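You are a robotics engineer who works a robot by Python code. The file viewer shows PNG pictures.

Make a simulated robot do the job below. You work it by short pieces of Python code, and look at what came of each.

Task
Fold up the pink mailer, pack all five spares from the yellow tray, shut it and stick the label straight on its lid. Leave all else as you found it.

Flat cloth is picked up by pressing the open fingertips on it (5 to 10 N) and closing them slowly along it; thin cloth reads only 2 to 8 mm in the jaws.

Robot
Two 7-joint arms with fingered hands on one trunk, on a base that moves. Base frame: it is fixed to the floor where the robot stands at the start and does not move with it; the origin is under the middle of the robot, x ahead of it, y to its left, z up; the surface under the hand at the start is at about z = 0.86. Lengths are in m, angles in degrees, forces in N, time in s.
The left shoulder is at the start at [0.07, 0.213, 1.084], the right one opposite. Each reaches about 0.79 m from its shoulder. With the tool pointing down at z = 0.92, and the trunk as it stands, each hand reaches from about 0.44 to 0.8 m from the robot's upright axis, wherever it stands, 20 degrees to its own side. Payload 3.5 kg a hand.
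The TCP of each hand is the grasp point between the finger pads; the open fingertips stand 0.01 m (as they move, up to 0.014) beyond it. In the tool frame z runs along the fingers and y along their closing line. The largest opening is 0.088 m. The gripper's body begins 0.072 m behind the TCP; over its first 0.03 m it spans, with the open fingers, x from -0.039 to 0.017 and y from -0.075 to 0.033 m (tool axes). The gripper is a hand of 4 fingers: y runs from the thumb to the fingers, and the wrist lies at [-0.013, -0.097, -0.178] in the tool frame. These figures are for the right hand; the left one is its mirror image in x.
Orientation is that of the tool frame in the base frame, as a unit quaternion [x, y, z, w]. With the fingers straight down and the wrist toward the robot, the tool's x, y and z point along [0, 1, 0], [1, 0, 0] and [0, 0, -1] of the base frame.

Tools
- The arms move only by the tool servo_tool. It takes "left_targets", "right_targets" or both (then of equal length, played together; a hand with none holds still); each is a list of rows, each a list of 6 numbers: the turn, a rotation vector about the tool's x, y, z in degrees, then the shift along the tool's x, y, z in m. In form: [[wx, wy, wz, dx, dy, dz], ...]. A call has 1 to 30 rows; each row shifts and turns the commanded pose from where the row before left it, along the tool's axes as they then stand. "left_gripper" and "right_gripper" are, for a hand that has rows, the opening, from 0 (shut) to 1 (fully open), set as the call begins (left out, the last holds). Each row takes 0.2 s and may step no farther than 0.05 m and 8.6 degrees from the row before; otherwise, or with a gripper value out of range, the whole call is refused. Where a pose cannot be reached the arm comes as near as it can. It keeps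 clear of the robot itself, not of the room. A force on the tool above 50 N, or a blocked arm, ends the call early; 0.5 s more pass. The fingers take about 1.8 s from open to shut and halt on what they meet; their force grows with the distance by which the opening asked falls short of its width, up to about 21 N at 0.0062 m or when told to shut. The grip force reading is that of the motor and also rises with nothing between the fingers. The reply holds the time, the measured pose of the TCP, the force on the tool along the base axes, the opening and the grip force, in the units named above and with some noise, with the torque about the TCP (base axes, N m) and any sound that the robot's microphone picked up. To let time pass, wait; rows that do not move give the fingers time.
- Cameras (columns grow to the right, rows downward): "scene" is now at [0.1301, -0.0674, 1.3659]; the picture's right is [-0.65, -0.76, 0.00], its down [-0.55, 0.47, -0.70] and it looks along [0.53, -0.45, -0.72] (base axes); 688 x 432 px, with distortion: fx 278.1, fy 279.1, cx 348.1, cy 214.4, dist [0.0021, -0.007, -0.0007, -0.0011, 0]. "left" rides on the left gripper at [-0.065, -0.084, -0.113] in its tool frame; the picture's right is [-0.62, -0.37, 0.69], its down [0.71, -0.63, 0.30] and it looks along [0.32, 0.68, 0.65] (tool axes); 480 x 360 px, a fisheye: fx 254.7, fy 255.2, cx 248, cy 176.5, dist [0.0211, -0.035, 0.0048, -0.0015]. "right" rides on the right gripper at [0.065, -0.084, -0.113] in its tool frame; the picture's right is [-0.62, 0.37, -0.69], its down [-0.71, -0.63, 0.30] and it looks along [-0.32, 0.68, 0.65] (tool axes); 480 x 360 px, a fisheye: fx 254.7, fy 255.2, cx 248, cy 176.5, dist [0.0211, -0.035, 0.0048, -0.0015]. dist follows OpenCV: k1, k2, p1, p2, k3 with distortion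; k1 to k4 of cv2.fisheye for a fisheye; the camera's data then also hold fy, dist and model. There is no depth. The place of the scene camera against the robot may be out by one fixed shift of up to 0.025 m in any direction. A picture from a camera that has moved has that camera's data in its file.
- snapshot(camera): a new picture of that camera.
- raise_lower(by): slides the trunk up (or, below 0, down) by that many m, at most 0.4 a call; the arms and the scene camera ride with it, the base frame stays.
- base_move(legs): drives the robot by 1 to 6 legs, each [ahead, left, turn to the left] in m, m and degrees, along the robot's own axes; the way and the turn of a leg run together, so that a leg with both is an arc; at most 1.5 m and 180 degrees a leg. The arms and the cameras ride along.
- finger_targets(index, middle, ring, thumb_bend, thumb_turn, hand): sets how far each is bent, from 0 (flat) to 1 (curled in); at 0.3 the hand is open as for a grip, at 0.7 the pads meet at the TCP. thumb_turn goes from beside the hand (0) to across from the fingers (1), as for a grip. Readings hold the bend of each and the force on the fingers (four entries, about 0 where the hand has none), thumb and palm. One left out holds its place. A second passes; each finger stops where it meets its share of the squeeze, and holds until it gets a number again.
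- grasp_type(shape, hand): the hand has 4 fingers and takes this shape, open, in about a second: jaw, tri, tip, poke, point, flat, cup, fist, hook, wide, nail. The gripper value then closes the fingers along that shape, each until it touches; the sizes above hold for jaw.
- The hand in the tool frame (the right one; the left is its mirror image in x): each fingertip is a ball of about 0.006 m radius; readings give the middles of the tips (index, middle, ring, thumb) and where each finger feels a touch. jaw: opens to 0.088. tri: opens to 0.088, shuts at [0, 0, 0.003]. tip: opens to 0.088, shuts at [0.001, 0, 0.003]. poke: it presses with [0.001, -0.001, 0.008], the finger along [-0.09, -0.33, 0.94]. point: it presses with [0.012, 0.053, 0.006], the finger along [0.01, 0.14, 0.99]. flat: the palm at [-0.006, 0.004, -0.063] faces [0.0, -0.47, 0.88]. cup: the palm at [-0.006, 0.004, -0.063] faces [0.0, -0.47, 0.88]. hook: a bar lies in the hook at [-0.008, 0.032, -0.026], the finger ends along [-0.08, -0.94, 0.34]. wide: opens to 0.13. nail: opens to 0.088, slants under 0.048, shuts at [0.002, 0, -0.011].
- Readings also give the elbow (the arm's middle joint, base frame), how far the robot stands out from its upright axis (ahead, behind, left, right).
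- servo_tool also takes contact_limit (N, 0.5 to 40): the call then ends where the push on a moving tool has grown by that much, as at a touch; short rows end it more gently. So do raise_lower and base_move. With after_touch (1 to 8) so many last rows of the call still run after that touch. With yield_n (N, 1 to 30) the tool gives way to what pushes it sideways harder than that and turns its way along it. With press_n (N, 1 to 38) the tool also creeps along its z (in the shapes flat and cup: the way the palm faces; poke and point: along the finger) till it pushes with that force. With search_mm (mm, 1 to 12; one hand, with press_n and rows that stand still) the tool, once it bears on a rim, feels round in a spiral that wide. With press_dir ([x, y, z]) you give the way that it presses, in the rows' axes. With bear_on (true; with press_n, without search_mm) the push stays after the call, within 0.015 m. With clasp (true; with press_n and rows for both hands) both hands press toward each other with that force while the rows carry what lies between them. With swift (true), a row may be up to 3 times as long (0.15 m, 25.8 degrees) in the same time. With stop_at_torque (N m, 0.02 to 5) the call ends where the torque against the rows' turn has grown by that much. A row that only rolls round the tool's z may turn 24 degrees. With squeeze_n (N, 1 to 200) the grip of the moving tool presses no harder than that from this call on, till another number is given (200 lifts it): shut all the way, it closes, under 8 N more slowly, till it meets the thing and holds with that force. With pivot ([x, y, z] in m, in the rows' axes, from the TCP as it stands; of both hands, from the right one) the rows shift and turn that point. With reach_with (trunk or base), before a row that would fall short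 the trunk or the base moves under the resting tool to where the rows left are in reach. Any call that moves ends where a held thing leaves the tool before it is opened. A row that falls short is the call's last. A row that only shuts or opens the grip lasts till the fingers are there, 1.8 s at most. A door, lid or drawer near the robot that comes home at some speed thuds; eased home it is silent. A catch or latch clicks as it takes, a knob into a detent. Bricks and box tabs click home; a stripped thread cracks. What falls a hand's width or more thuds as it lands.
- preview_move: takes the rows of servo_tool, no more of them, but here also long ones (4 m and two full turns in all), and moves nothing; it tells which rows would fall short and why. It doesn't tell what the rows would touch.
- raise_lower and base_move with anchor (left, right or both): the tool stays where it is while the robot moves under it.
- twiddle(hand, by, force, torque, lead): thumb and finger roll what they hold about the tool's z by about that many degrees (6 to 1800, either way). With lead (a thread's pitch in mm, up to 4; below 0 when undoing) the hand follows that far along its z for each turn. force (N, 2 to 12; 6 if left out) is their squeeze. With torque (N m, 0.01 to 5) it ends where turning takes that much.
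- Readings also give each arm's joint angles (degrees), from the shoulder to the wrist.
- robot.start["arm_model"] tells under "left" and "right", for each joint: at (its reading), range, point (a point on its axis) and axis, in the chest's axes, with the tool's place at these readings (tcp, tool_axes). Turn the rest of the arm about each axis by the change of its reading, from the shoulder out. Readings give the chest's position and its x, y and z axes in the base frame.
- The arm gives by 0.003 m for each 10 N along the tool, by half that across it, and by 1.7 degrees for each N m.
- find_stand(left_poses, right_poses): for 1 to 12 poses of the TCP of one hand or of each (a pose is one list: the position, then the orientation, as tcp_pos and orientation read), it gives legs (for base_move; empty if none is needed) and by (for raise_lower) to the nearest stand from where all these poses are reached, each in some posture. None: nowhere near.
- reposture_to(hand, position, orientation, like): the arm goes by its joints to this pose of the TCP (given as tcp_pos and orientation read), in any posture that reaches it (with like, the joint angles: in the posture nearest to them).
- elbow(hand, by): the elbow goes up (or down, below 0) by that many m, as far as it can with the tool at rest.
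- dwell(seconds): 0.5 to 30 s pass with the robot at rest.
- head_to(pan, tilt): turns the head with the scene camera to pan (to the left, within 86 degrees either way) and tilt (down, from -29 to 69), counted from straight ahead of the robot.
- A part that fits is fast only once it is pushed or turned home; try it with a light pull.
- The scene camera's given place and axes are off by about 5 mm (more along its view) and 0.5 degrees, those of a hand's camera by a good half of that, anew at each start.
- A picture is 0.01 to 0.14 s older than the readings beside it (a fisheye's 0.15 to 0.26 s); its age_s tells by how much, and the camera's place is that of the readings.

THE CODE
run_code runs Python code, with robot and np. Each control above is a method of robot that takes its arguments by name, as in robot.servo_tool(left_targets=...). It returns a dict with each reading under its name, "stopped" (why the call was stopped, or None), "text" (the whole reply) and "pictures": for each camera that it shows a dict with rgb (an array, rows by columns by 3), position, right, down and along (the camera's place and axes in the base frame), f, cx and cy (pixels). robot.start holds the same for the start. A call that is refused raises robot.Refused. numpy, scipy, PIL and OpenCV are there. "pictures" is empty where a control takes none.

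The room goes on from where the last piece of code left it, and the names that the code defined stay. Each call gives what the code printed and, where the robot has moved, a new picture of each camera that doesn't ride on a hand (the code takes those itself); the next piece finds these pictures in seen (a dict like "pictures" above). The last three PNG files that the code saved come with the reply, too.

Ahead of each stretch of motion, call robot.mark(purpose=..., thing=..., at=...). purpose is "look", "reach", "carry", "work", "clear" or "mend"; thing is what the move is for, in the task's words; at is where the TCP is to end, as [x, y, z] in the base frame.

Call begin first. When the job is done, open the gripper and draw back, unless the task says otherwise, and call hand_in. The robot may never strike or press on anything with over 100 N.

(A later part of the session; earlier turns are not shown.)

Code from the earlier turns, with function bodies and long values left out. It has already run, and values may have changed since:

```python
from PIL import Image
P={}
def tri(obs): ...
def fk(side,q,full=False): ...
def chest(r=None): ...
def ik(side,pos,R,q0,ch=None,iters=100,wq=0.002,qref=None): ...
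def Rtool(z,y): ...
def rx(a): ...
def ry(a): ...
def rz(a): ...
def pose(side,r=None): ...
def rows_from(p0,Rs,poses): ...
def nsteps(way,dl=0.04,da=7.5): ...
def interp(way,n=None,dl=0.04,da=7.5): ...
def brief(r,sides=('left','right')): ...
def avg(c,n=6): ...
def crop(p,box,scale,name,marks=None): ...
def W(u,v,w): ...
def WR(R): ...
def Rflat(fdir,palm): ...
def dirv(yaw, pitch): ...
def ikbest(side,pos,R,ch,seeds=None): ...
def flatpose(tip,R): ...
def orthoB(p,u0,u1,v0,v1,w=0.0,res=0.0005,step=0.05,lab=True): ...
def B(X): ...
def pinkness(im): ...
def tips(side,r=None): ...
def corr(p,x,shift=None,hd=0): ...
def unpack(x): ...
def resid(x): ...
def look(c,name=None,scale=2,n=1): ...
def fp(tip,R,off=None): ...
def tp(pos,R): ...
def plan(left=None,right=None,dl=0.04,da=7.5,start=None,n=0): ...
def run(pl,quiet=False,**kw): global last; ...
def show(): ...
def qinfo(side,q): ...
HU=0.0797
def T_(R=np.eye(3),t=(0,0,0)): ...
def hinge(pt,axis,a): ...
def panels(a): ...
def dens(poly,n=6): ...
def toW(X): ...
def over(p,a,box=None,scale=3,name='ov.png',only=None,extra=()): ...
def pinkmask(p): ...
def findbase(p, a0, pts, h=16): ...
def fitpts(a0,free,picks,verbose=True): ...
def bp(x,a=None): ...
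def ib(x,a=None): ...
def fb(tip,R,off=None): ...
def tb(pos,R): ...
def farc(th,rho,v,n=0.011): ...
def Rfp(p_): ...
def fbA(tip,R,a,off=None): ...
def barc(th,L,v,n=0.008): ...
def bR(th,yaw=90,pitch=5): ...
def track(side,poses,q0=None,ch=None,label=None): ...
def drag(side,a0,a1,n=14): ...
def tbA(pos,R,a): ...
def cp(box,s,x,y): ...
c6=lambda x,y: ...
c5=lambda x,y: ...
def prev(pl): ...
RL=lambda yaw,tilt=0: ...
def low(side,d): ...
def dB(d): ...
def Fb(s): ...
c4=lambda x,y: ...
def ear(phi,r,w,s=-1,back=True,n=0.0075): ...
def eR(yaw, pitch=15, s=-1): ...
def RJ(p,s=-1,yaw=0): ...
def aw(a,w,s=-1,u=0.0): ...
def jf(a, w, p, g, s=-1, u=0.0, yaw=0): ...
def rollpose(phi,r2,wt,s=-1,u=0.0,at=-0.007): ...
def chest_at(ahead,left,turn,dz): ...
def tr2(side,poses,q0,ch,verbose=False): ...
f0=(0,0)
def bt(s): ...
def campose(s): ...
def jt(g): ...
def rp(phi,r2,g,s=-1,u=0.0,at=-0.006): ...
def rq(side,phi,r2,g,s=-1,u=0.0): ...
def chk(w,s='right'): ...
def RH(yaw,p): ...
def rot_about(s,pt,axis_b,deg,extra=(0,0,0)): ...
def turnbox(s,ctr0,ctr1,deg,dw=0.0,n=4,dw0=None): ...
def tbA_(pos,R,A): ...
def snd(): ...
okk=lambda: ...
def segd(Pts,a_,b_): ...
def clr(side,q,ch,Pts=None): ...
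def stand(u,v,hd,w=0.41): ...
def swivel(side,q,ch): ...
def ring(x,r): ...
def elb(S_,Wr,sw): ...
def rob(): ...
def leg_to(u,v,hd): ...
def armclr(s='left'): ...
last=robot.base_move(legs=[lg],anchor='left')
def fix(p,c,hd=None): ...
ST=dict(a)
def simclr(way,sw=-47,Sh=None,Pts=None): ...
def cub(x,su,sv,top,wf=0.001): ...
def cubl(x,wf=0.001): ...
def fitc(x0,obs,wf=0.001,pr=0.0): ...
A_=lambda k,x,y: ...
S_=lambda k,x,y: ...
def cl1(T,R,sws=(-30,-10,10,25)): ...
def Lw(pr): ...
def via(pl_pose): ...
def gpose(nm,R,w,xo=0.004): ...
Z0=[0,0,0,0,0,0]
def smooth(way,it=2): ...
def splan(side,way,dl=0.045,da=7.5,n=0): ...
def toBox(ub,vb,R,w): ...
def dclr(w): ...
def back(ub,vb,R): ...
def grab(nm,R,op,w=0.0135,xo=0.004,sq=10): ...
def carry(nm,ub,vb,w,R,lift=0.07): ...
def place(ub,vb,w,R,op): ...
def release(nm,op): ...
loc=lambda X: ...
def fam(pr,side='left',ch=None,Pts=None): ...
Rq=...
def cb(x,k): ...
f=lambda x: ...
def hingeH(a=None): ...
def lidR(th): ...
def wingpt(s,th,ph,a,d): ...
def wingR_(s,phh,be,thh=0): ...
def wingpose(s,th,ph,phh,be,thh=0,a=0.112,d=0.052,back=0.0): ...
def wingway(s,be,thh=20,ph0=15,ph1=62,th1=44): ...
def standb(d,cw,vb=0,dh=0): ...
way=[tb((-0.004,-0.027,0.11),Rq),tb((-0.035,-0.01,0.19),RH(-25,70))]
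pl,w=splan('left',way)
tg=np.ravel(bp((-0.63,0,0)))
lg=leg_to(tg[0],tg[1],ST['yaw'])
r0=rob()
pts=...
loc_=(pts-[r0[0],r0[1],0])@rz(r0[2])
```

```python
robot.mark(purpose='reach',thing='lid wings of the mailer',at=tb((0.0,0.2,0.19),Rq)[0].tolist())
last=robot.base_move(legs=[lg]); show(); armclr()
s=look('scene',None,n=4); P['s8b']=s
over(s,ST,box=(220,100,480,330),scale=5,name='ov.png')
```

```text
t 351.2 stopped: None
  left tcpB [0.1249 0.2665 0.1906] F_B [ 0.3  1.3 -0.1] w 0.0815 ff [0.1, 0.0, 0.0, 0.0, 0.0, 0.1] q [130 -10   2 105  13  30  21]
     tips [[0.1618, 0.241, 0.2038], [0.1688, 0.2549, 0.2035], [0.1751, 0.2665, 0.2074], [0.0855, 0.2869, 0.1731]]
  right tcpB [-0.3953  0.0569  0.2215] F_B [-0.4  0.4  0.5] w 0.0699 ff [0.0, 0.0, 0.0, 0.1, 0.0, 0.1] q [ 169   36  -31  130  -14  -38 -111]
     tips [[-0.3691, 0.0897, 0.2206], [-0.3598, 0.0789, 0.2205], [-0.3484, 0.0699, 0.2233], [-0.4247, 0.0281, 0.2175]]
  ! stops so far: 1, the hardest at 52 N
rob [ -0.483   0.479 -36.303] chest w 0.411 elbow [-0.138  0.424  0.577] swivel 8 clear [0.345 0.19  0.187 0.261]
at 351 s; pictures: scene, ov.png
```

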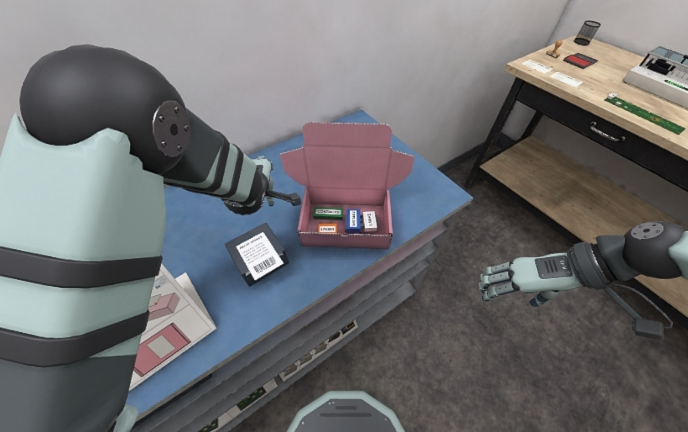

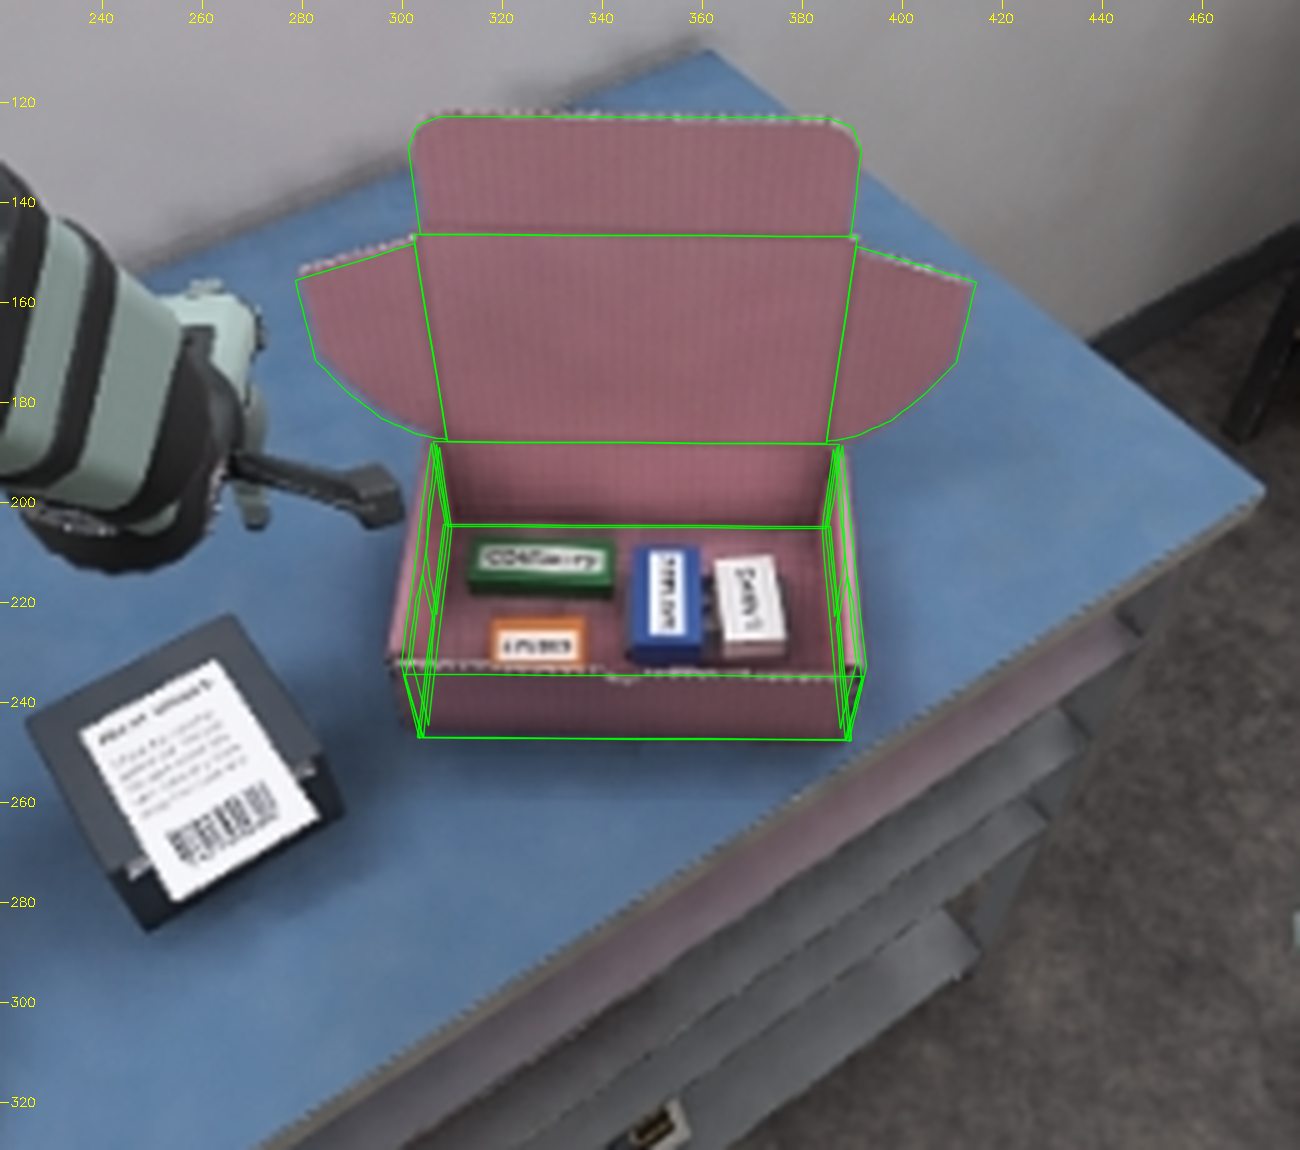

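```python
bx=(220,100); s=P['s8b']
a=fitpts(ST,['u','v','yaw','lid'],[(s,k,j,cp(bx,5,x,y)) for k,j,x,y in [('wingL',5,298,271),('wingR',5,977,283),('lid',2,415,231),('lid',1,858,238),('sideL',0,414,733),('sideR',0,852,742)]])
ST.update(a)
BE=35
preL=wingpose(1,0,0,15,BE,back=0.05); preR=wingpose(-1,0,0,15,BE,back=0.05)
wl=smooth([pose('left'),tb((0.02,0.24,0.215),wingR_(1,35,50)),preL])
wr=smooth([pose('right'),tb((-0.06,-0.27,0.225),wingR_(-1,35,55)),preR])
pl=plan(left=wl[1:],right=wr[1:],dl=0.045); prev(pl)
def coarse(w,k): return [w[i] for i in k]
full={sd:wingway(s_,BE,thh=10,ph1=58) for sd,s_ in (('left',1),('right',-1))}
pp=plan(left=wl[1:]+full['left'][1:],right=wr[1:]+full['right'][1:],dl=0.06,da=12); prev(pp)
for sd,w in (('left',wl),('right',wr)):
    wo,mg,qs=tr2(sd,interp(w+full[sd][1:],dl=0.03),last[sd+'_joint angles'],chest()); print(sd,wo,mg,qs[::6],[round(swivel(sd,q,None)) for q in qs[::4]])
```

```text
{'u': 0.0285, 'v': 0.105, 'yaw': -37.1595, 'front': 85.416, 'efL': 90, 'efR': 90, 'back': 87.6757, 'ebL': 90, 'lid': 2.4361, 'ebR': 90, 'wingR': -0.9216, 'sideR': 90, 'inR': 180, 'w': 0.0, 'sideL': 90, 'inL': 180} res [-0.0, 0.6, 0.1, 0.2, 0.0, -0.3, 0.2, -0.3, 0.5, 0.0, -1.3, -0.0]
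18 rows: ['every row is in reach']
18 rows: ['every row is in reach']
left 0.04205787731205429 25.16622884368169 [array([130,   2,   8, 103,  15,  29,  15]), array([117,  38,  31,  85,   3,   7,   4]), array([105,  35,  38,  84,  -7,  16,   5]), array([ 88,  29,  61, 101,  25,  73,  30])] [-5, -36, -48, -50, -62]
right 0.04720294509622809 4.872140277493116 [array([ 165,   35,  -32,  127,  -21,  -36, -103]), array([155,  36, -28, 122, -35, -13, -60]), array([146,  41,  -4, 117, -11,  13, -16]), array([107,  38,  33,  72, -12,  -7,   2]), array([104,  34,  47,  96,  12,  42,  19])] [23, 21, 25, 33, 44, 48, 54, 69]
at 351 s; pictures: scene
```

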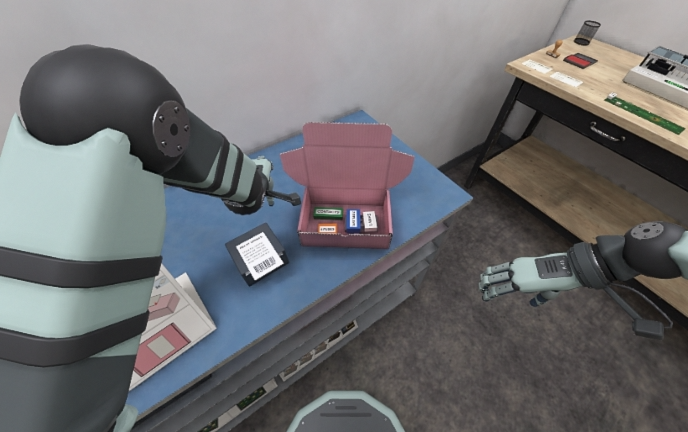

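```python
robot.mark(purpose='reach',thing='lid wings of the mailer',at=wingpose(1,0,0,15,BE)[0].tolist())
run(pl,left_gripper=0.04/0.13,right_gripper=0.04/0.088)
armclr(); print(bt('left'),bt('right'))
l=look('left',None,n=2); r=look('right',None,n=2); P['w1l']=l; P['w1r']=r
over(l,ST,scale=3,name='ovl.png',only=['front','back','lid','tuck','wingL','wingR','inL','inR'])
over(r,ST,scale=3,name='ovr.png',only=['front','back','lid','tuck','wingL','wingR','inL','inR'])
```

```text
t 356.0 stopped: None
  left tcpB [0.2134 0.2269 0.2154] F_B [ 0.1 -0.2  0.9] w 0.0403 ff [0.0, 0.0, 0.0, 0.1, 0.0, 0.0] q [107  25   9  60 -35  -6  24]
     tips [[0.236, 0.2124, 0.2176], [0.2388, 0.2197, 0.2051], [0.2423, 0.2288, 0.1968], [0.1876, 0.2348, 0.2139]]
  right tcpB [-0.0405 -0.1046  0.2169] F_B [-0.6  0.2 -0.6] w 0.04 ff [0.0, 0.0, 0.0, 0.0, 0.0, 0.0] q [109  32  20  69 -24  -5  13]
     tips [[-0.0204, -0.1213, 0.2186], [-0.0262, -0.1268, 0.2078], [-0.0342, -0.1336, 0.1982], [-0.0552, -0.082, 0.2162]]
  ! left joints allow a turn about the tool's z of: [30.0, -70.0]
  ! right joints allow a turn about the tool's z of: [80.0, -40.0]
  ! stops so far: 1, the hardest at 52 N
rob [ -0.483   0.479 -36.303] chest w 0.412 elbow [-0.014  0.55   0.464] swivel -28 clear [0.178 0.088 0.118 0.186]
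[[0.1005, 0.2109, 0.2176], [0.0983, 0.2185, 0.2051], [0.0956, 0.2278, 0.1968], [0.0484, 0.1995, 0.2139]] [[0.0977, -0.2099, 0.2186], [0.0964, -0.2178, 0.2078], [0.0941, -0.228, 0.1982], [0.0463, -0.1996, 0.2162]]
at 356 s; pictures: scene, ovl.png, ovr.png
```

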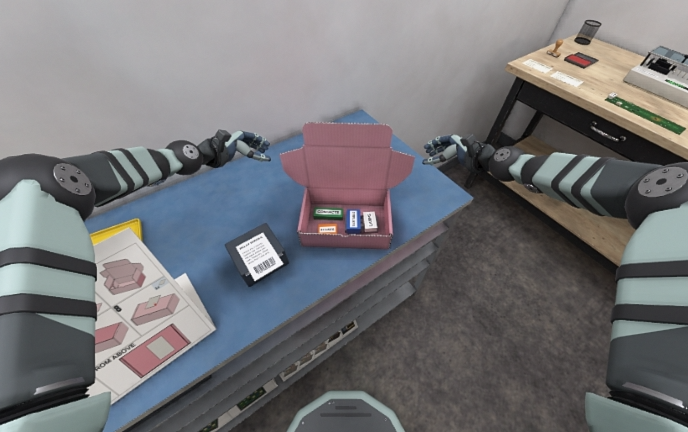

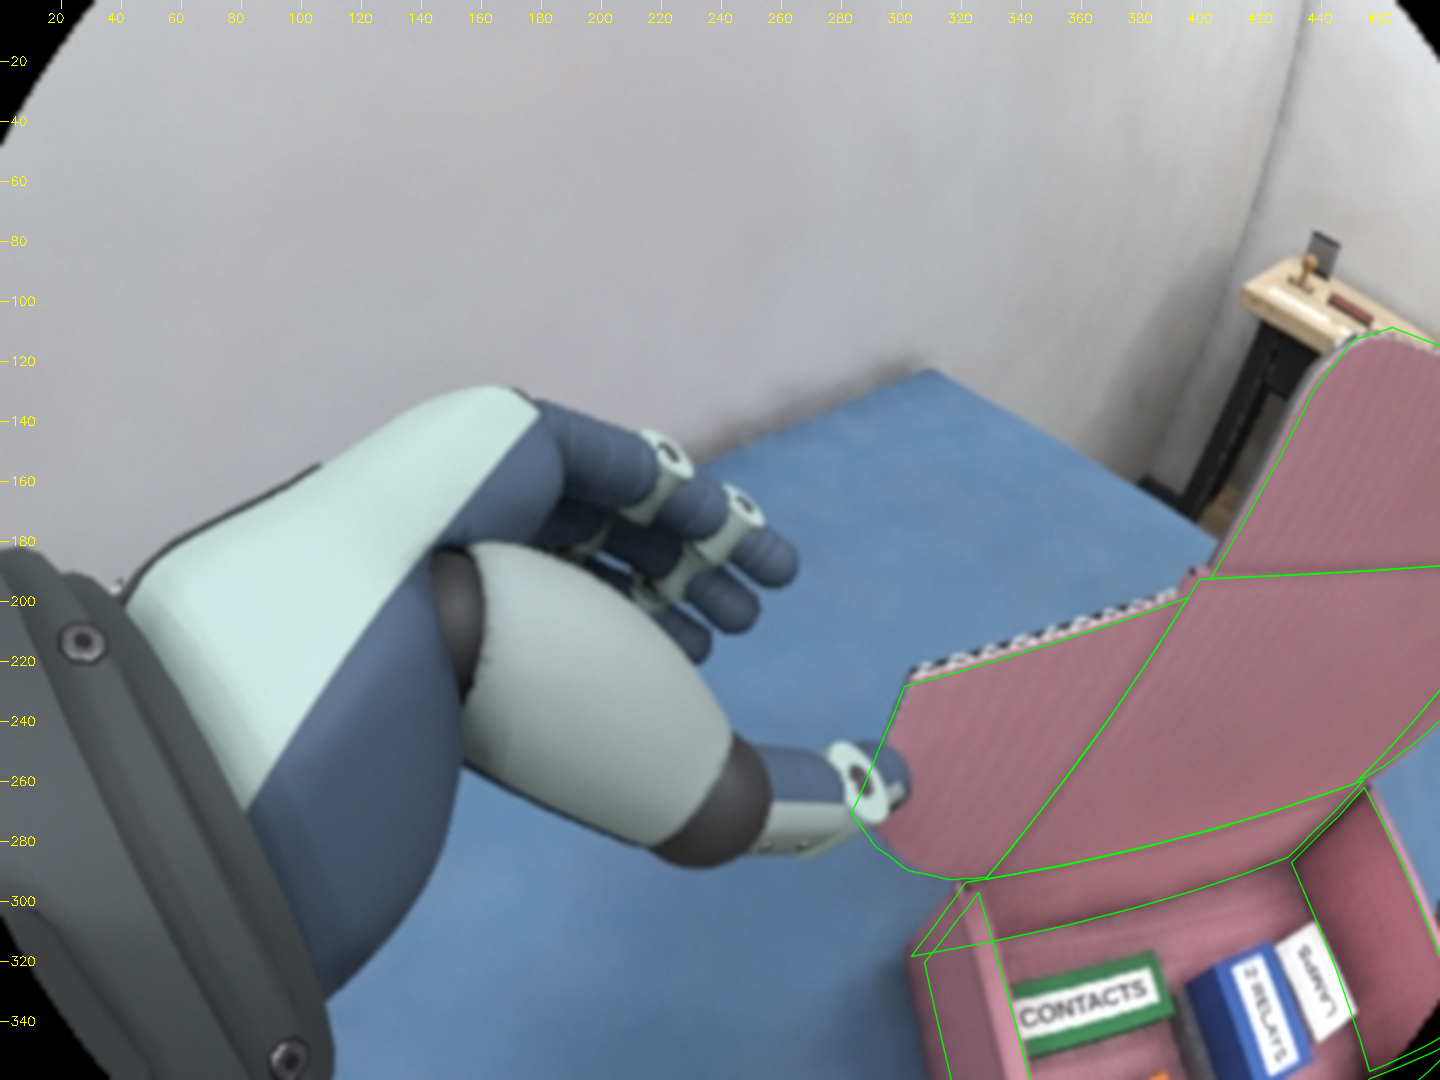

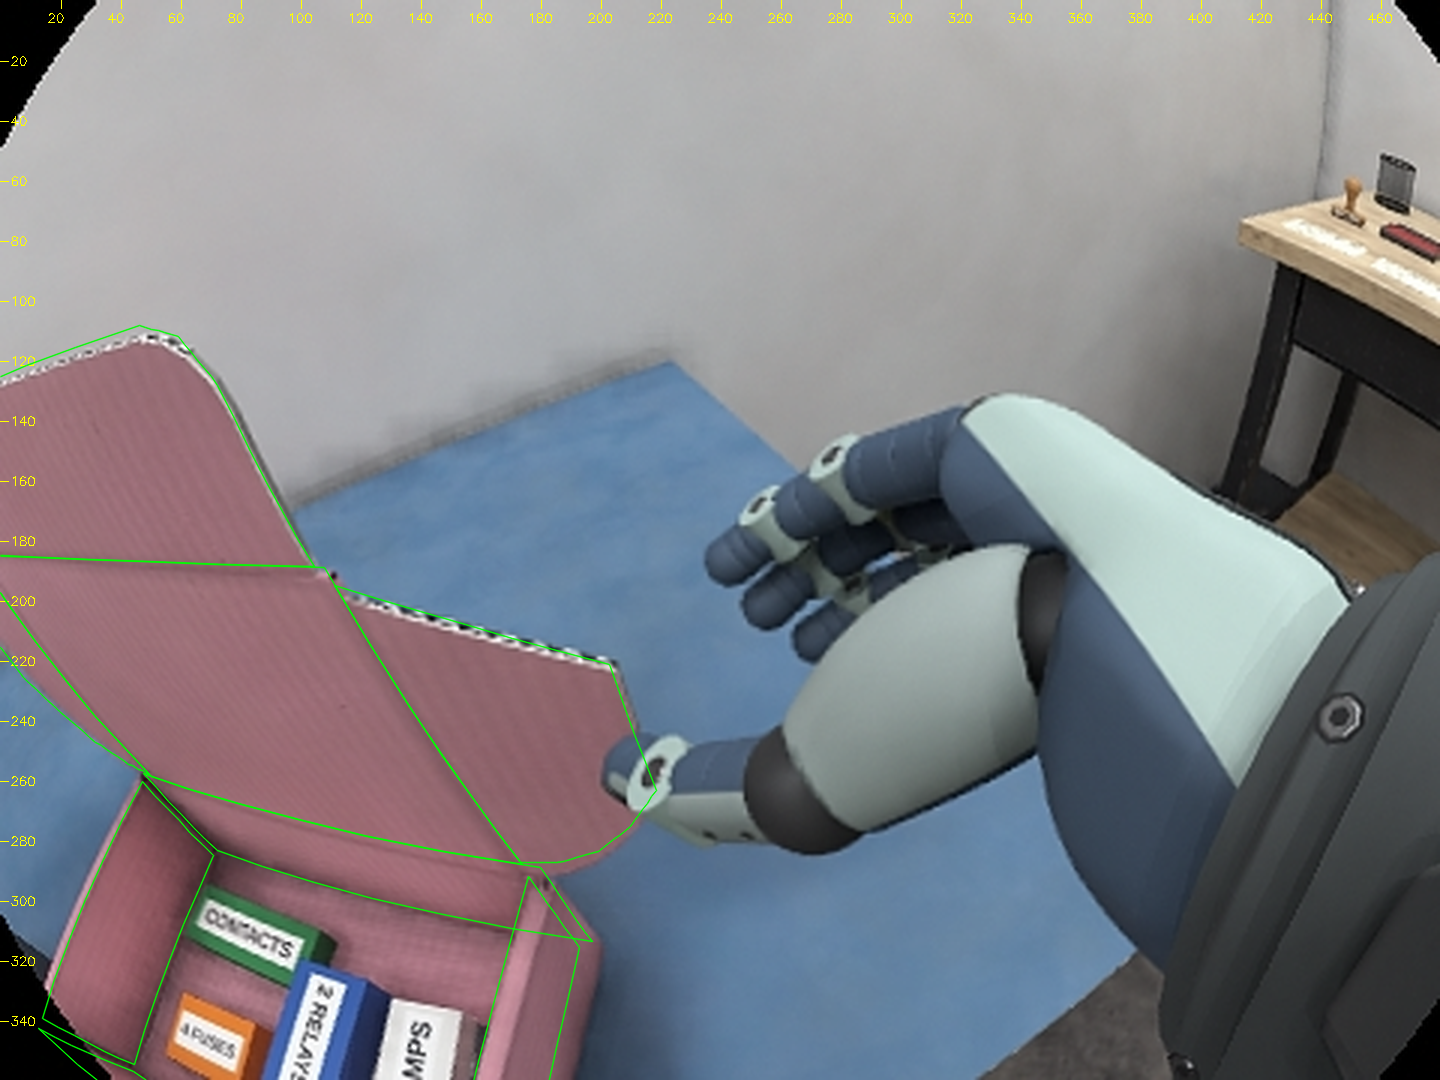

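```python
l,r=P['w1l'],P['w1r']
pk=[(l,k,j,cp(f0,3,x,y)) for k,j,x,y in [('wingL',5,908,675),('wingL',6,1184,591),('wingR',0,1360,780),('wingL',0,985,877)]]+[(r,k,j,cp(f0,3,x,y)) for k,j,x,y in [('wingR',5,616,668),('wingR',6,338,594),('wingL',0,146,775),('wingR',0,525,873)]]
a=fitpts(ST,['u','v','yaw','lid'],pk); 
print(ib(panels(a)['wingL'][5]),ib(panels(a)['wingR'][5]))
ST.update(a)
TH0=ST['back']+ST['lid']-90; print(TH0)
D_=0.05
pl=plan(left=[wingpose(1,TH0,0,15,BE,d=D_)],right=[wingpose(-1,TH0,0,15,BE,d=D_)],dl=0.018)
if prev(pl):
    run(pl,quiet=True); print(bt('left'),bt('right'),last['left_finger forces'],last['right_finger forces'])
    if max(last['left_finger forces']+last['right_finger forces'])<0.6:
        run(dict(left_targets=[Z0],right_targets=[Z0]),left_gripper=0,right_gripper=0,squeeze_n=8)
        print(bt('left'),bt('right'))
l=look('left',None,n=1); r=look('right',None,n=1)
Image.fromarray(np.hstack([l['rgb'],r['rgb']])).resize((1728,648),Image.LANCZOS).save('lr.png')
```

```text
{'u': 0.027, 'v': 0.1056, 'yaw': -37.8836, 'front': 85.416, 'efL': 90, 'efR': 90, 'back': 87.6757, 'ebL': 90, 'lid': 1.4632, 'ebR': 90, 'wingR': -0.9216, 'sideR': 90, 'inR': 180, 'w': 0.0, 'sideL': 90, 'inL': 180} res [-0.1, 0.2, 1.3, -0.4, 0.4, 1.4, 1.7, -0.1, -0.9, 0.5, 0.0, -2.6, 1.4, -0.2, -1.2, -1.3]
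[0.0844 0.18   0.2002] [ 0.0809 -0.183   0.2002]
-0.8610999999999933
3 rows: ['every row is in reach']
[[0.1106, 0.1698, 0.1908], [0.1084, 0.1774, 0.1783], [0.1057, 0.1867, 0.17], [0.0586, 0.1582, 0.1871]] [[0.1105, -0.1696, 0.1908], [0.1093, -0.1775, 0.18], [0.1072, -0.1878, 0.1704], [0.059, -0.16, 0.1884]] [0.1, 0.0, 0.1, 0.0, 0.0, 0.0] [0.0, 0.1, 0.0, 0.0, 0.0, 0.0]
t 360.3 stopped: None
  left tcpB [0.1952 0.186  0.1888] F_B [ 0.  -0.6  0.1] w 0.0019 ff [2.3, 2.3, 1.9, 0.0, 6.7, 0.0] q [102  20  12  57 -33  -3  24]
     tips [[0.1962, 0.1811, 0.192], [0.1995, 0.1881, 0.1794], [0.2057, 0.1958, 0.1712], [0.1863, 0.1885, 0.1876]]
  right tcpB [-0.0111 -0.0802  0.1891] F_B [-0.3 -1.   0.9] w 0.0001 ff [4.3, 2.2, 2.5, 0.1, 7.5, 0.1] q [104  27  23  66 -23  -1  14]
     tips [[-0.0057, -0.0777, 0.1916], [-0.0112, -0.0844, 0.181], [-0.0191, -0.0899, 0.1694], [-0.0162, -0.0706, 0.1879]]
  ! left joints allow a turn about the tool's z of: [30.0, -70.0]
  ! right joints allow a turn about the tool's z of: [80.0, -30.0]
  ! stops so far: 1, the hardest at 52 N
[[0.0872, 0.1635, 0.192], [0.0855, 0.1711, 0.1794], [0.0857, 0.1809, 0.1712], [0.0749, 0.1632, 0.1876]] [[0.0867, -0.1648, 0.1916], [0.0865, -0.1735, 0.181], [0.0836, -0.1826, 0.1694], [0.0741, -0.1656, 0.1879]]
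at 360 s; pictures: scene, lr.png
```

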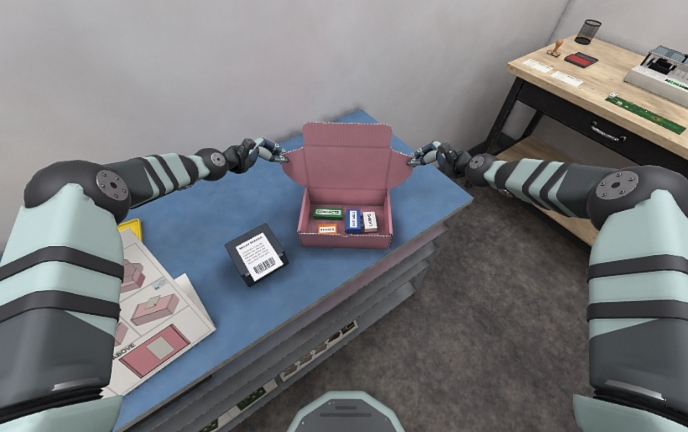

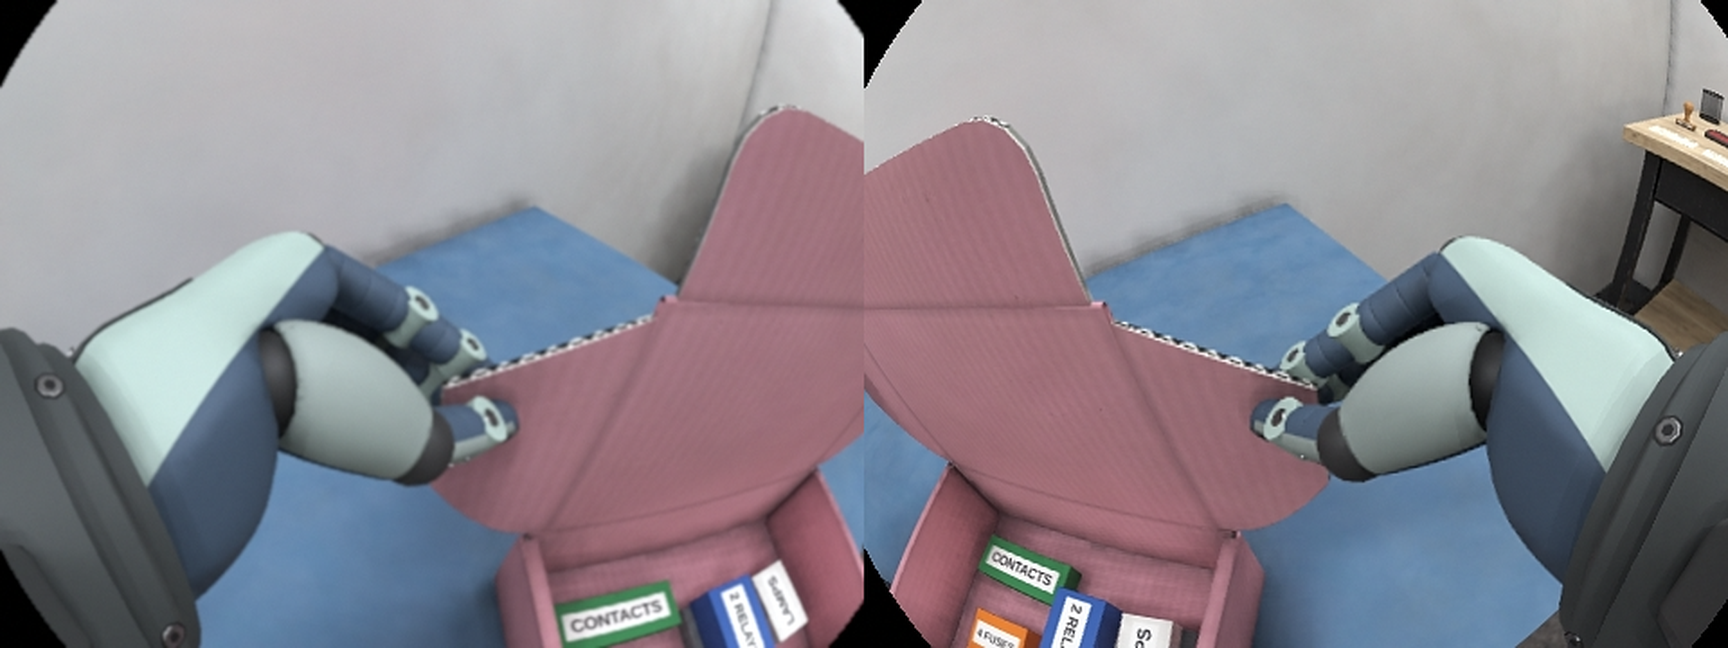

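```python
def foldway(s,n=13,ph1=96):
    return [wingpose(s,6*t,ph1*t,15+43*np.clip((ph1*t-12)/(ph1-12),0,1),BE,d=D_) for t in np.linspace(0,1,n+1)[1:]]
pl=plan(left=foldway(1),right=foldway(-1),n=13)
robot.mark(purpose='work',thing='lid wings of the mailer',at=foldway(1)[-1][0].tolist())
if prev(pl): run(pl)
print(bt('left'),bt('right')); armclr()
def lr(tag=None):
    l=look('left',None,n=1); r=look('right',None,n=1); s=look('scene',None,n=3)
    if tag: P[tag+'l']=l; P[tag+'r']=r; P[tag+'s']=s
    Image.fromarray(np.hstack([l['rgb'],r['rgb']])).resize((1728,648),Image.LANCZOS).save('lr.png')
    return l,r,s
l,r,s=lr('w2')
a=dict(ST); a.update(wingL=96,wingR=96,lid=8.3)
over(s,a,box=(220,100,480,300),scale=5,name='ov.png',only=['front','lid','tuck','wingL','wingR'])
```

```text
13 rows: ['every row is in reach']
t 363.4 stopped: None
  left tcpB [0.1124 0.1879 0.185 ] F_B [3.  7.2 2. ] w 0.0024 ff [13.4, 3.1, 0.1, 0.0, 8.6, 0.1] q [111  11  39  95  43  46  69]
     tips [[0.1217, 0.1861, 0.1874], [0.1141, 0.1924, 0.1756], [0.1116, 0.2017, 0.1667], [0.1055, 0.182, 0.1852]]
  right tcpB [-0.0283  0.0045  0.1847] F_B [-4.1 -5.3  2.4] w 0.0001 ff [18.2, 0.1, 0.1, 0.0, 11.0, 0.1] q [103  16  55  93  57  53  67]
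     tips [[-0.0227, -0.001, 0.1875], [-0.0311, 0.0026, 0.1757], [-0.0413, 0.005, 0.1657], [-0.0239, 0.014, 0.185]]
  ! left joints allow a turn about the tool's z of: [60.0, -210.0]
  ! right joints allow a turn about the tool's z of: [210.0, -60.0]
  ! stops so far: 1, the hardest at 52 N
[[0.0253, 0.1217, 0.1874], [0.0155, 0.122, 0.1756], [0.0078, 0.1278, 0.1667], [0.0151, 0.1085, 0.1852]] [[0.0263, -0.1147, 0.1875], [0.0174, -0.117, 0.1757], [0.0078, -0.1213, 0.1657], [0.0161, -0.1035, 0.185]]
rob [ -0.483   0.479 -36.303] chest w 0.414 elbow [-0.053  0.473  0.494] swivel -32 clear [0.236 0.207 0.233 0.29 ]
at 363 s; pictures: scene, lr.png, ov.png
```

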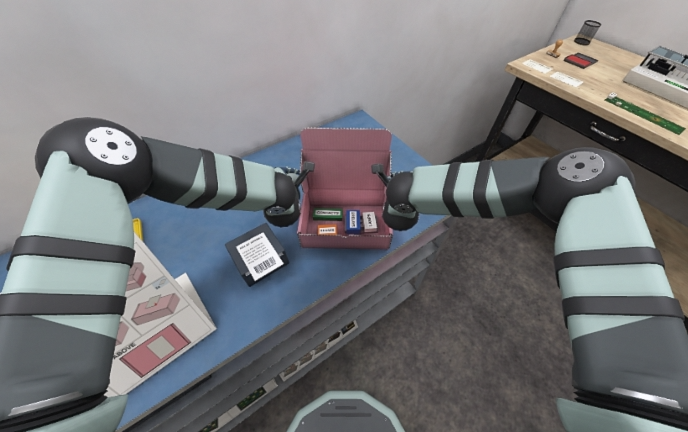

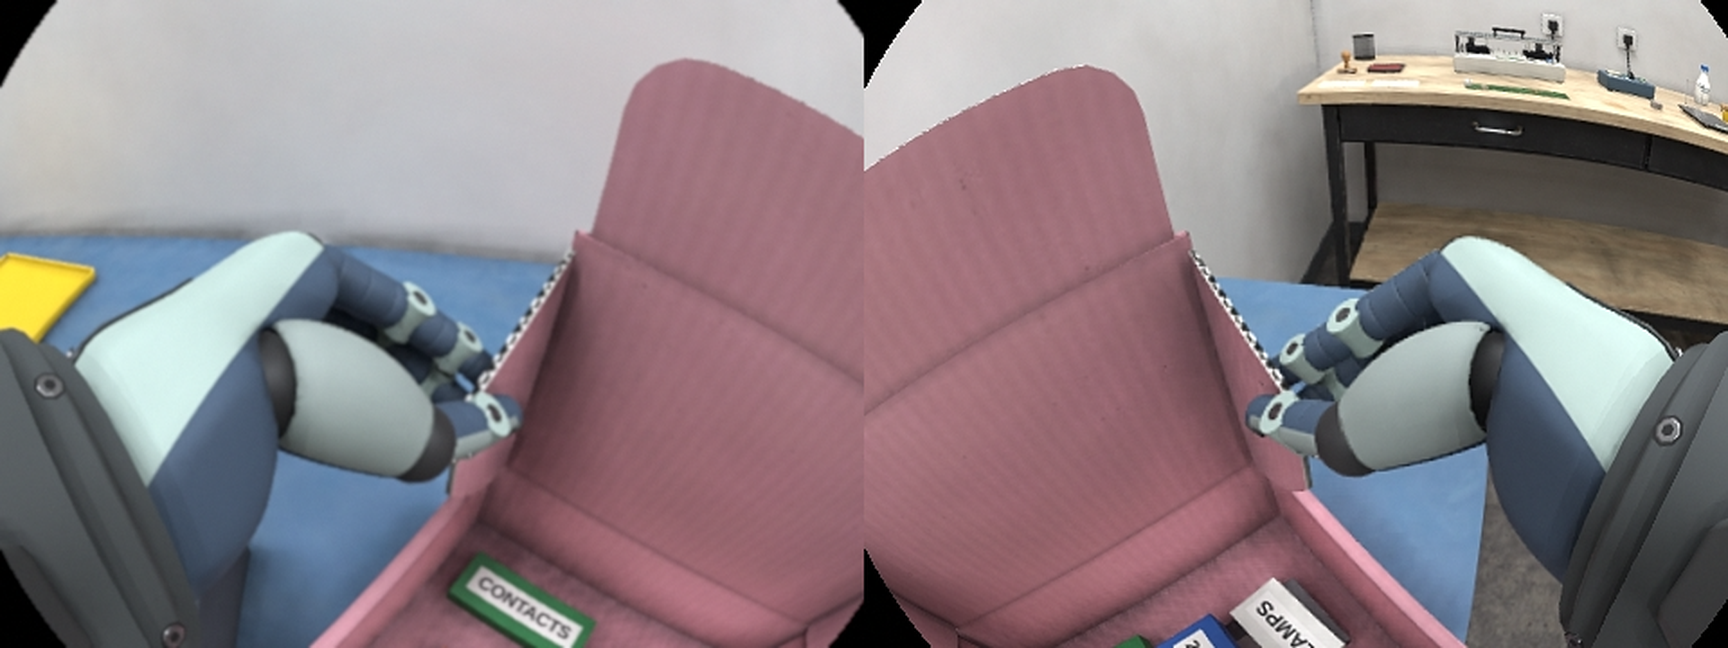

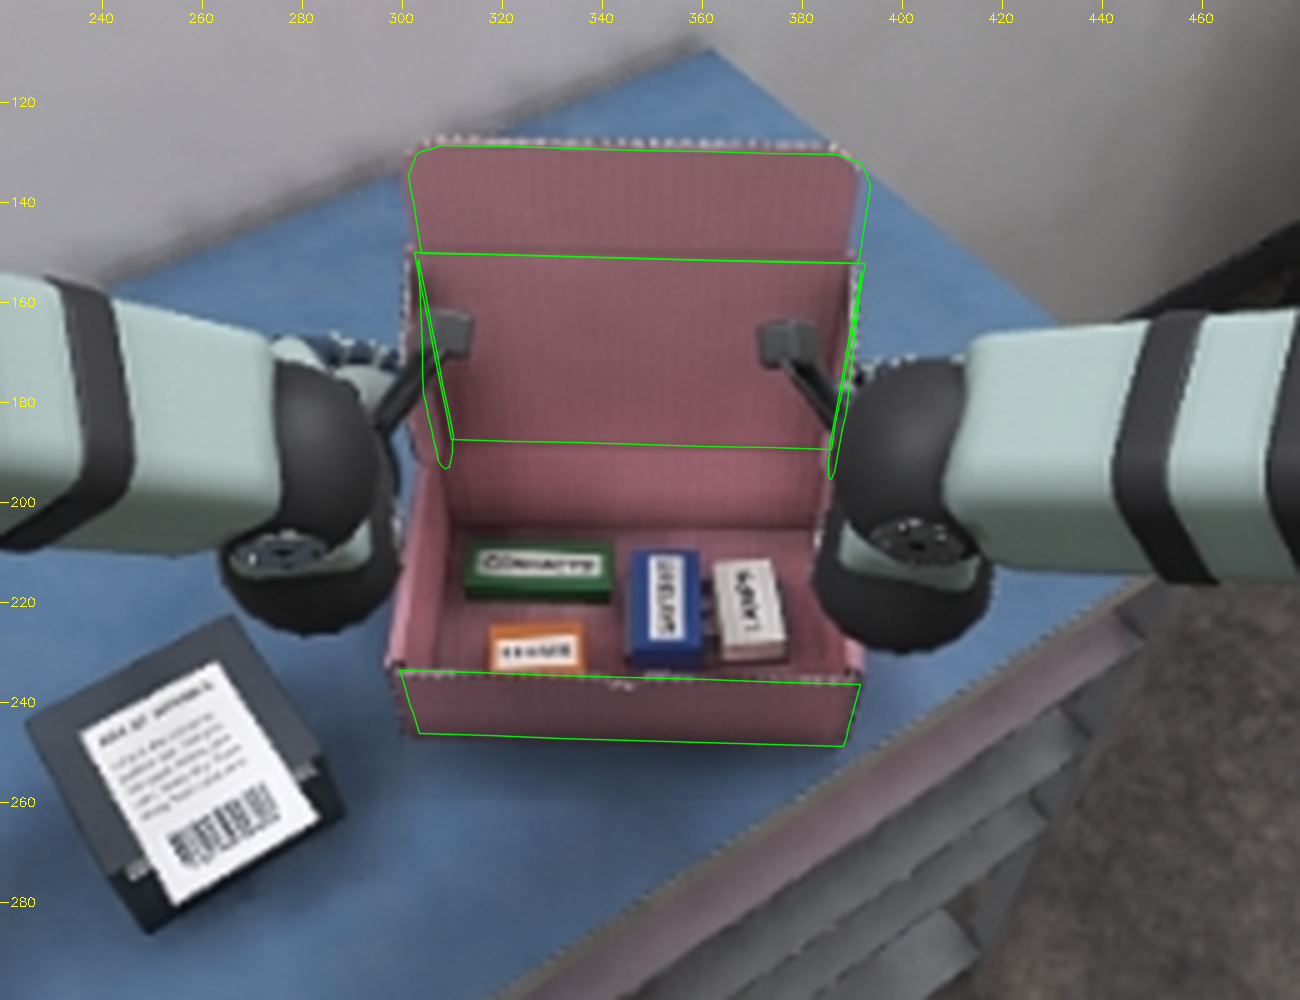

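```python
l,r=P['w2l'],P['w2r']
a=dict(ST); a.update(wingL=88,wingR=90,lid=8.3)
over(l,a,box=(200,100,400,360),scale=5,name='ovl.png',only=['back','lid','wingL','inL'])
over(r,a,box=(100,100,300,360),scale=5,name='ovr.png',only=['back','lid','wingR','inR'])
print(ib(B(pose('left')[0])),ib(B(pose('right')[0])),ib(B(foldway(1)[-1][0])))
print(last['text'])
```

```text
[0.0168 0.1174 0.185 ] [ 0.0184 -0.1137  0.1847] [0.0186 0.1112 0.1827]
time: 363.4
left_tcp_pos: [0.656, -0.3561, 1.0478]
left_orientation: [0.587, 0.664, -0.306, 0.347]
left_ft_force: [4.6, 6.3, 2.0]
left_wrist_torque: [0.01, -0.1, 0.26]
left_width: 0.0024
left_grip_force: 7.9
left_shape: wide
left_bend: [0.69, 0.71, 0.71, 0.68, 1.0]
left_finger forces: [13.4, 3.1, 0.1, 0.0, 8.6, 0.1]
left_fingertips: [[-0.0048, 0.0081, 0.0027], [0.0098, 0.0032, 0.0025], [0.0226, 0.0041, -0.0003], [-0.0019, -0.0085, 0.0025]]
left_touch: [[-0.0076, 0.0058, 0.0066], [0.007, 0.0022, 0.0086], -, [-0.0016, -0.0108, -0.0144]]
left_joint angles: [111.2, 11.1, 38.6, 95.2, 43.1, 46.0, 68.8]
left_elbow: [0.5609, -0.0404, 1.3571]
right_tcp_pos: [0.4767, -0.5019, 1.0475]
right_orientation: [0.873, -0.153, 0.455, 0.084]
right_ft_force: [-5.2, -4.2, 2.4]
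right_wrist_torque: [-0.02, 0.01, -0.29]
right_width: 0.0001
right_grip_force: 8.5
right_shape: jaw
right_bend: [0.66, 0.71, 0.72, 0.67, 1.0]
right_finger forces: [18.2, 0.1, 0.1, 0.0, 11.0, 0.1]
right_fingertips: [[0.0058, 0.0049, 0.0035], [-0.0089, 0.0022, 0.003], [-0.0231, 0.0009, 0.0002], [0.0021, -0.0099, 0.0025]]
right_touch: [[0.0069, 0.0036, 0.0057], -, -, [0.0008, -0.0102, -0.007]]
right_joint angles: [102.6, 16.0, 54.7, 93.3, 57.4, 52.9, 66.6]
right_elbow: [0.1677, -0.3827, 1.3217]
left joints allow a turn about the tool's z of: [60.0, -210.0]
right joints allow a turn about the tool's z of: [210.0, -60.0]
trunk travel left (down, up): [-0.838, 0.002]
robot x, y, heading: [0.1442, 0.065, -49.7]
stands out: [0.671, 0.265, 0.321, 0.343]
chest position: [0.1461, 0.0602, 1.2769]
chest axes: [[0.6481, -0.7615, -0.003], [0.7615, 0.6481, -0.0002], [0.002, -0.0022, 1.0]]
head pan, tilt: [0.0, 52.1]
stops so far: 1, the hardest at 52 N
at 363 s; pictures: ovl.png, ovr.png
```

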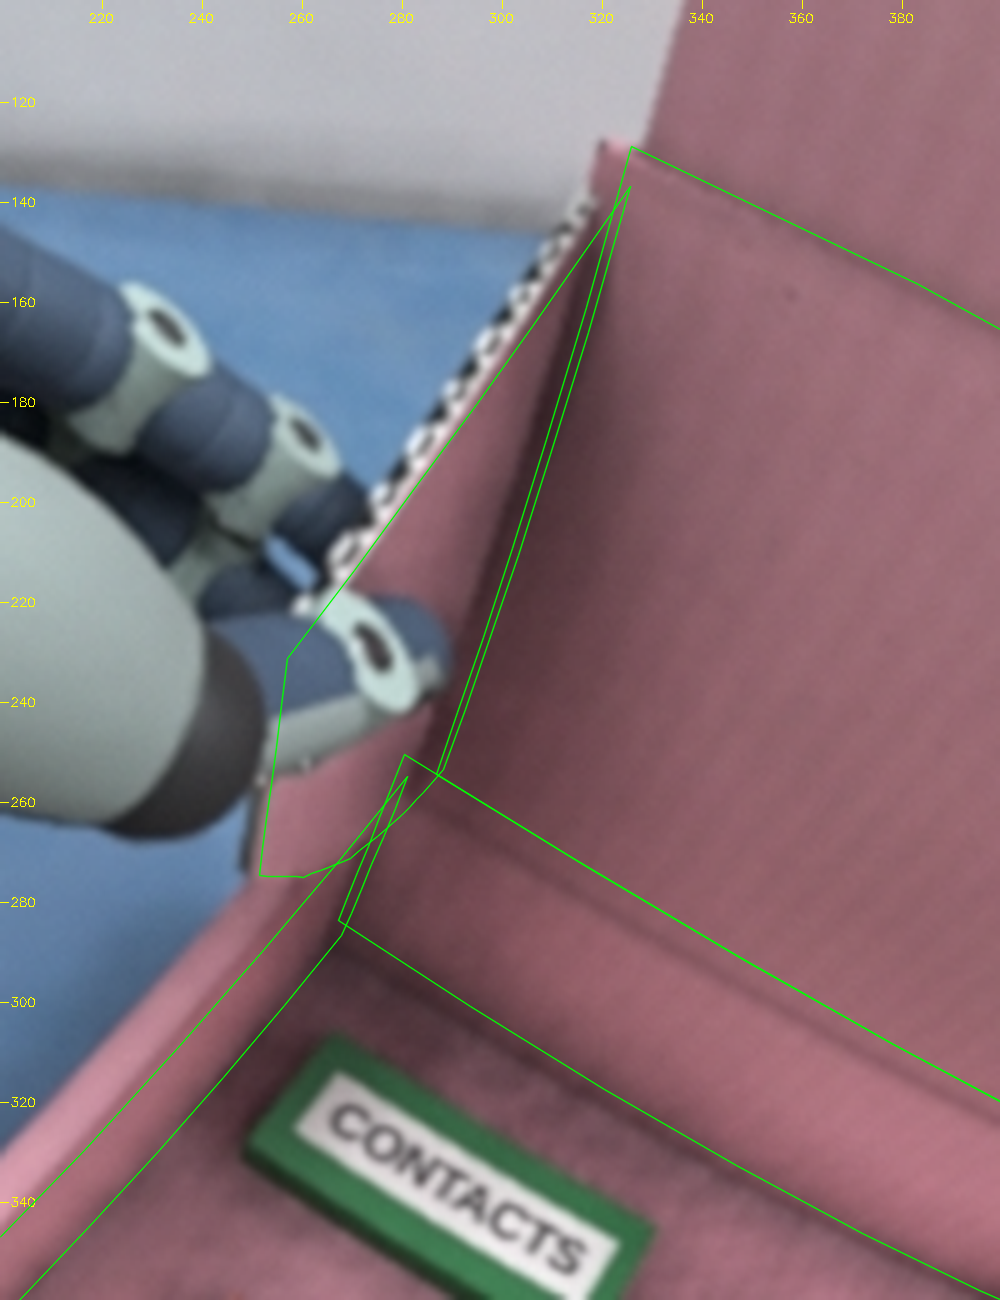

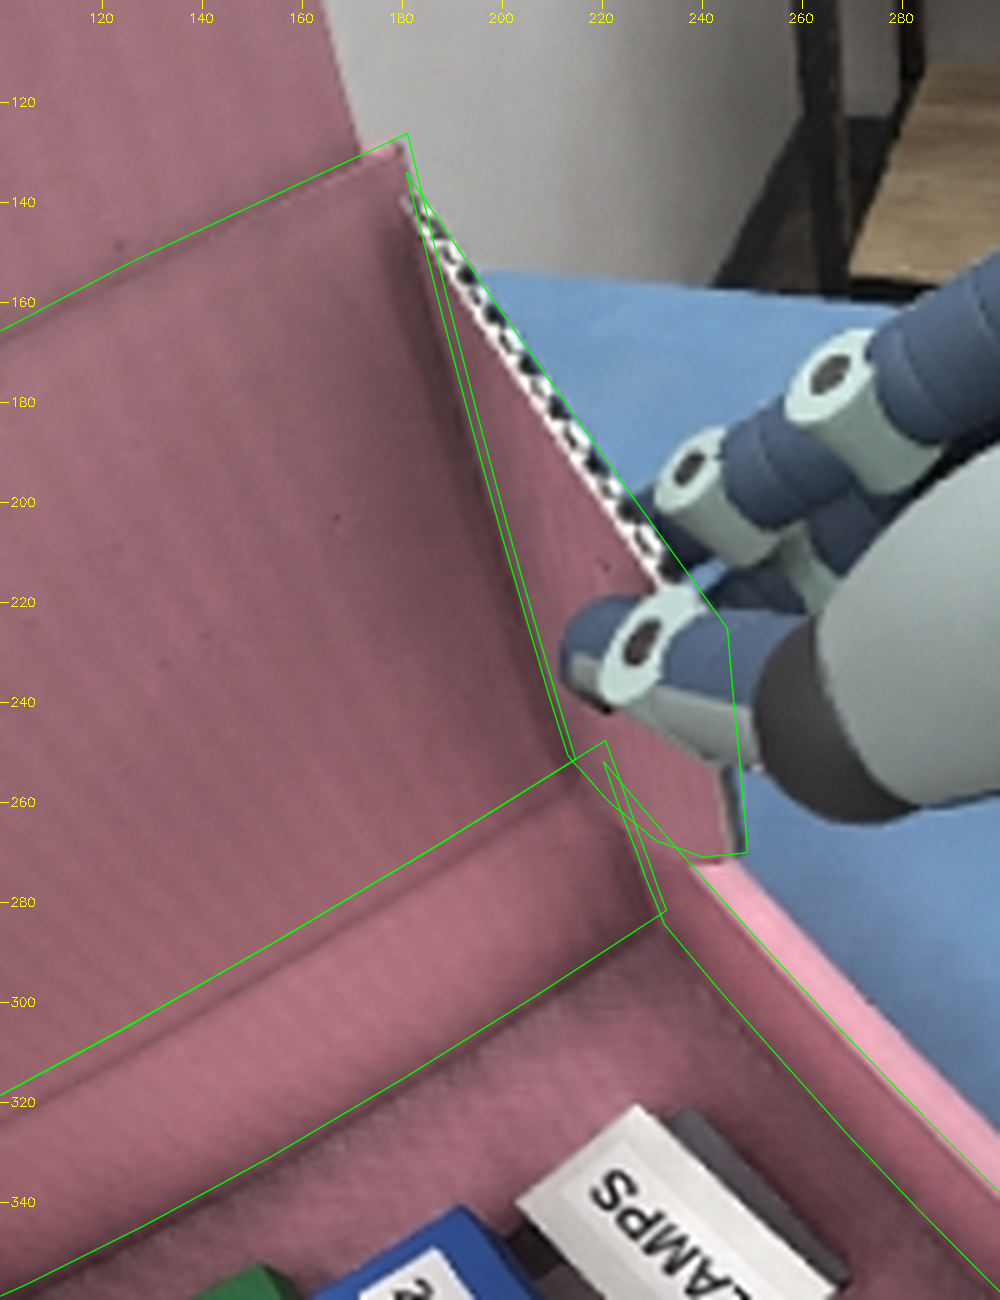

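```python
pk=[(l,k,j,cp((200,100),5,x,y)) for k,j,x,y in [('lid',2,604,143),('wingL',4,246,874),('base',2,338,950)]]+[(r,k,j,cp((100,100),5,x,y)) for k,j,x,y in [('lid',1,402,143),('wingR',4,735,852),('base',1,655,930)]]
a=fitpts(a,['u','v','yaw','lid','wingL','wingR'],pk)
def lowerway(s,n=9):
    w=[]
    for t in np.linspace(0,1,n+1)[1:]:
        k=min(1,t*3); th=6+40*(t**1.3)
        w.append(wingpose(s,th,96+3*k,58+4*k,BE,15*t,d=D_))
    return w
st={'left':foldway(1)[-1],'right':foldway(-1)[-1]}
pl=plan(left=lowerway(1),right=lowerway(-1),n=10,start=st)
prev(pl); print(ib(B(lowerway(1)[-1][0])))
```

```text
{'u': 0.029, 'v': 0.1062, 'yaw': -37.4652, 'front': 85.416, 'efL': 90, 'efR': 90, 'back': 87.6757, 'ebL': 90, 'lid': 9.1922, 'ebR': 90, 'wingR': 89.5019, 'sideR': 90, 'inR': 180, 'w': 0.0, 'sideL': 90, 'inL': 180, 'wingL': 87.9822} res [0.9, 0.7, -0.1, 0.1, -2.4, -9.0, -1.7, -0.0, 0.4, 0.6, 0.9, -6.1]
10 rows: ['every row is in reach']
[-0.0351  0.1084  0.118 ]
at 363 s; pictures: scene
```

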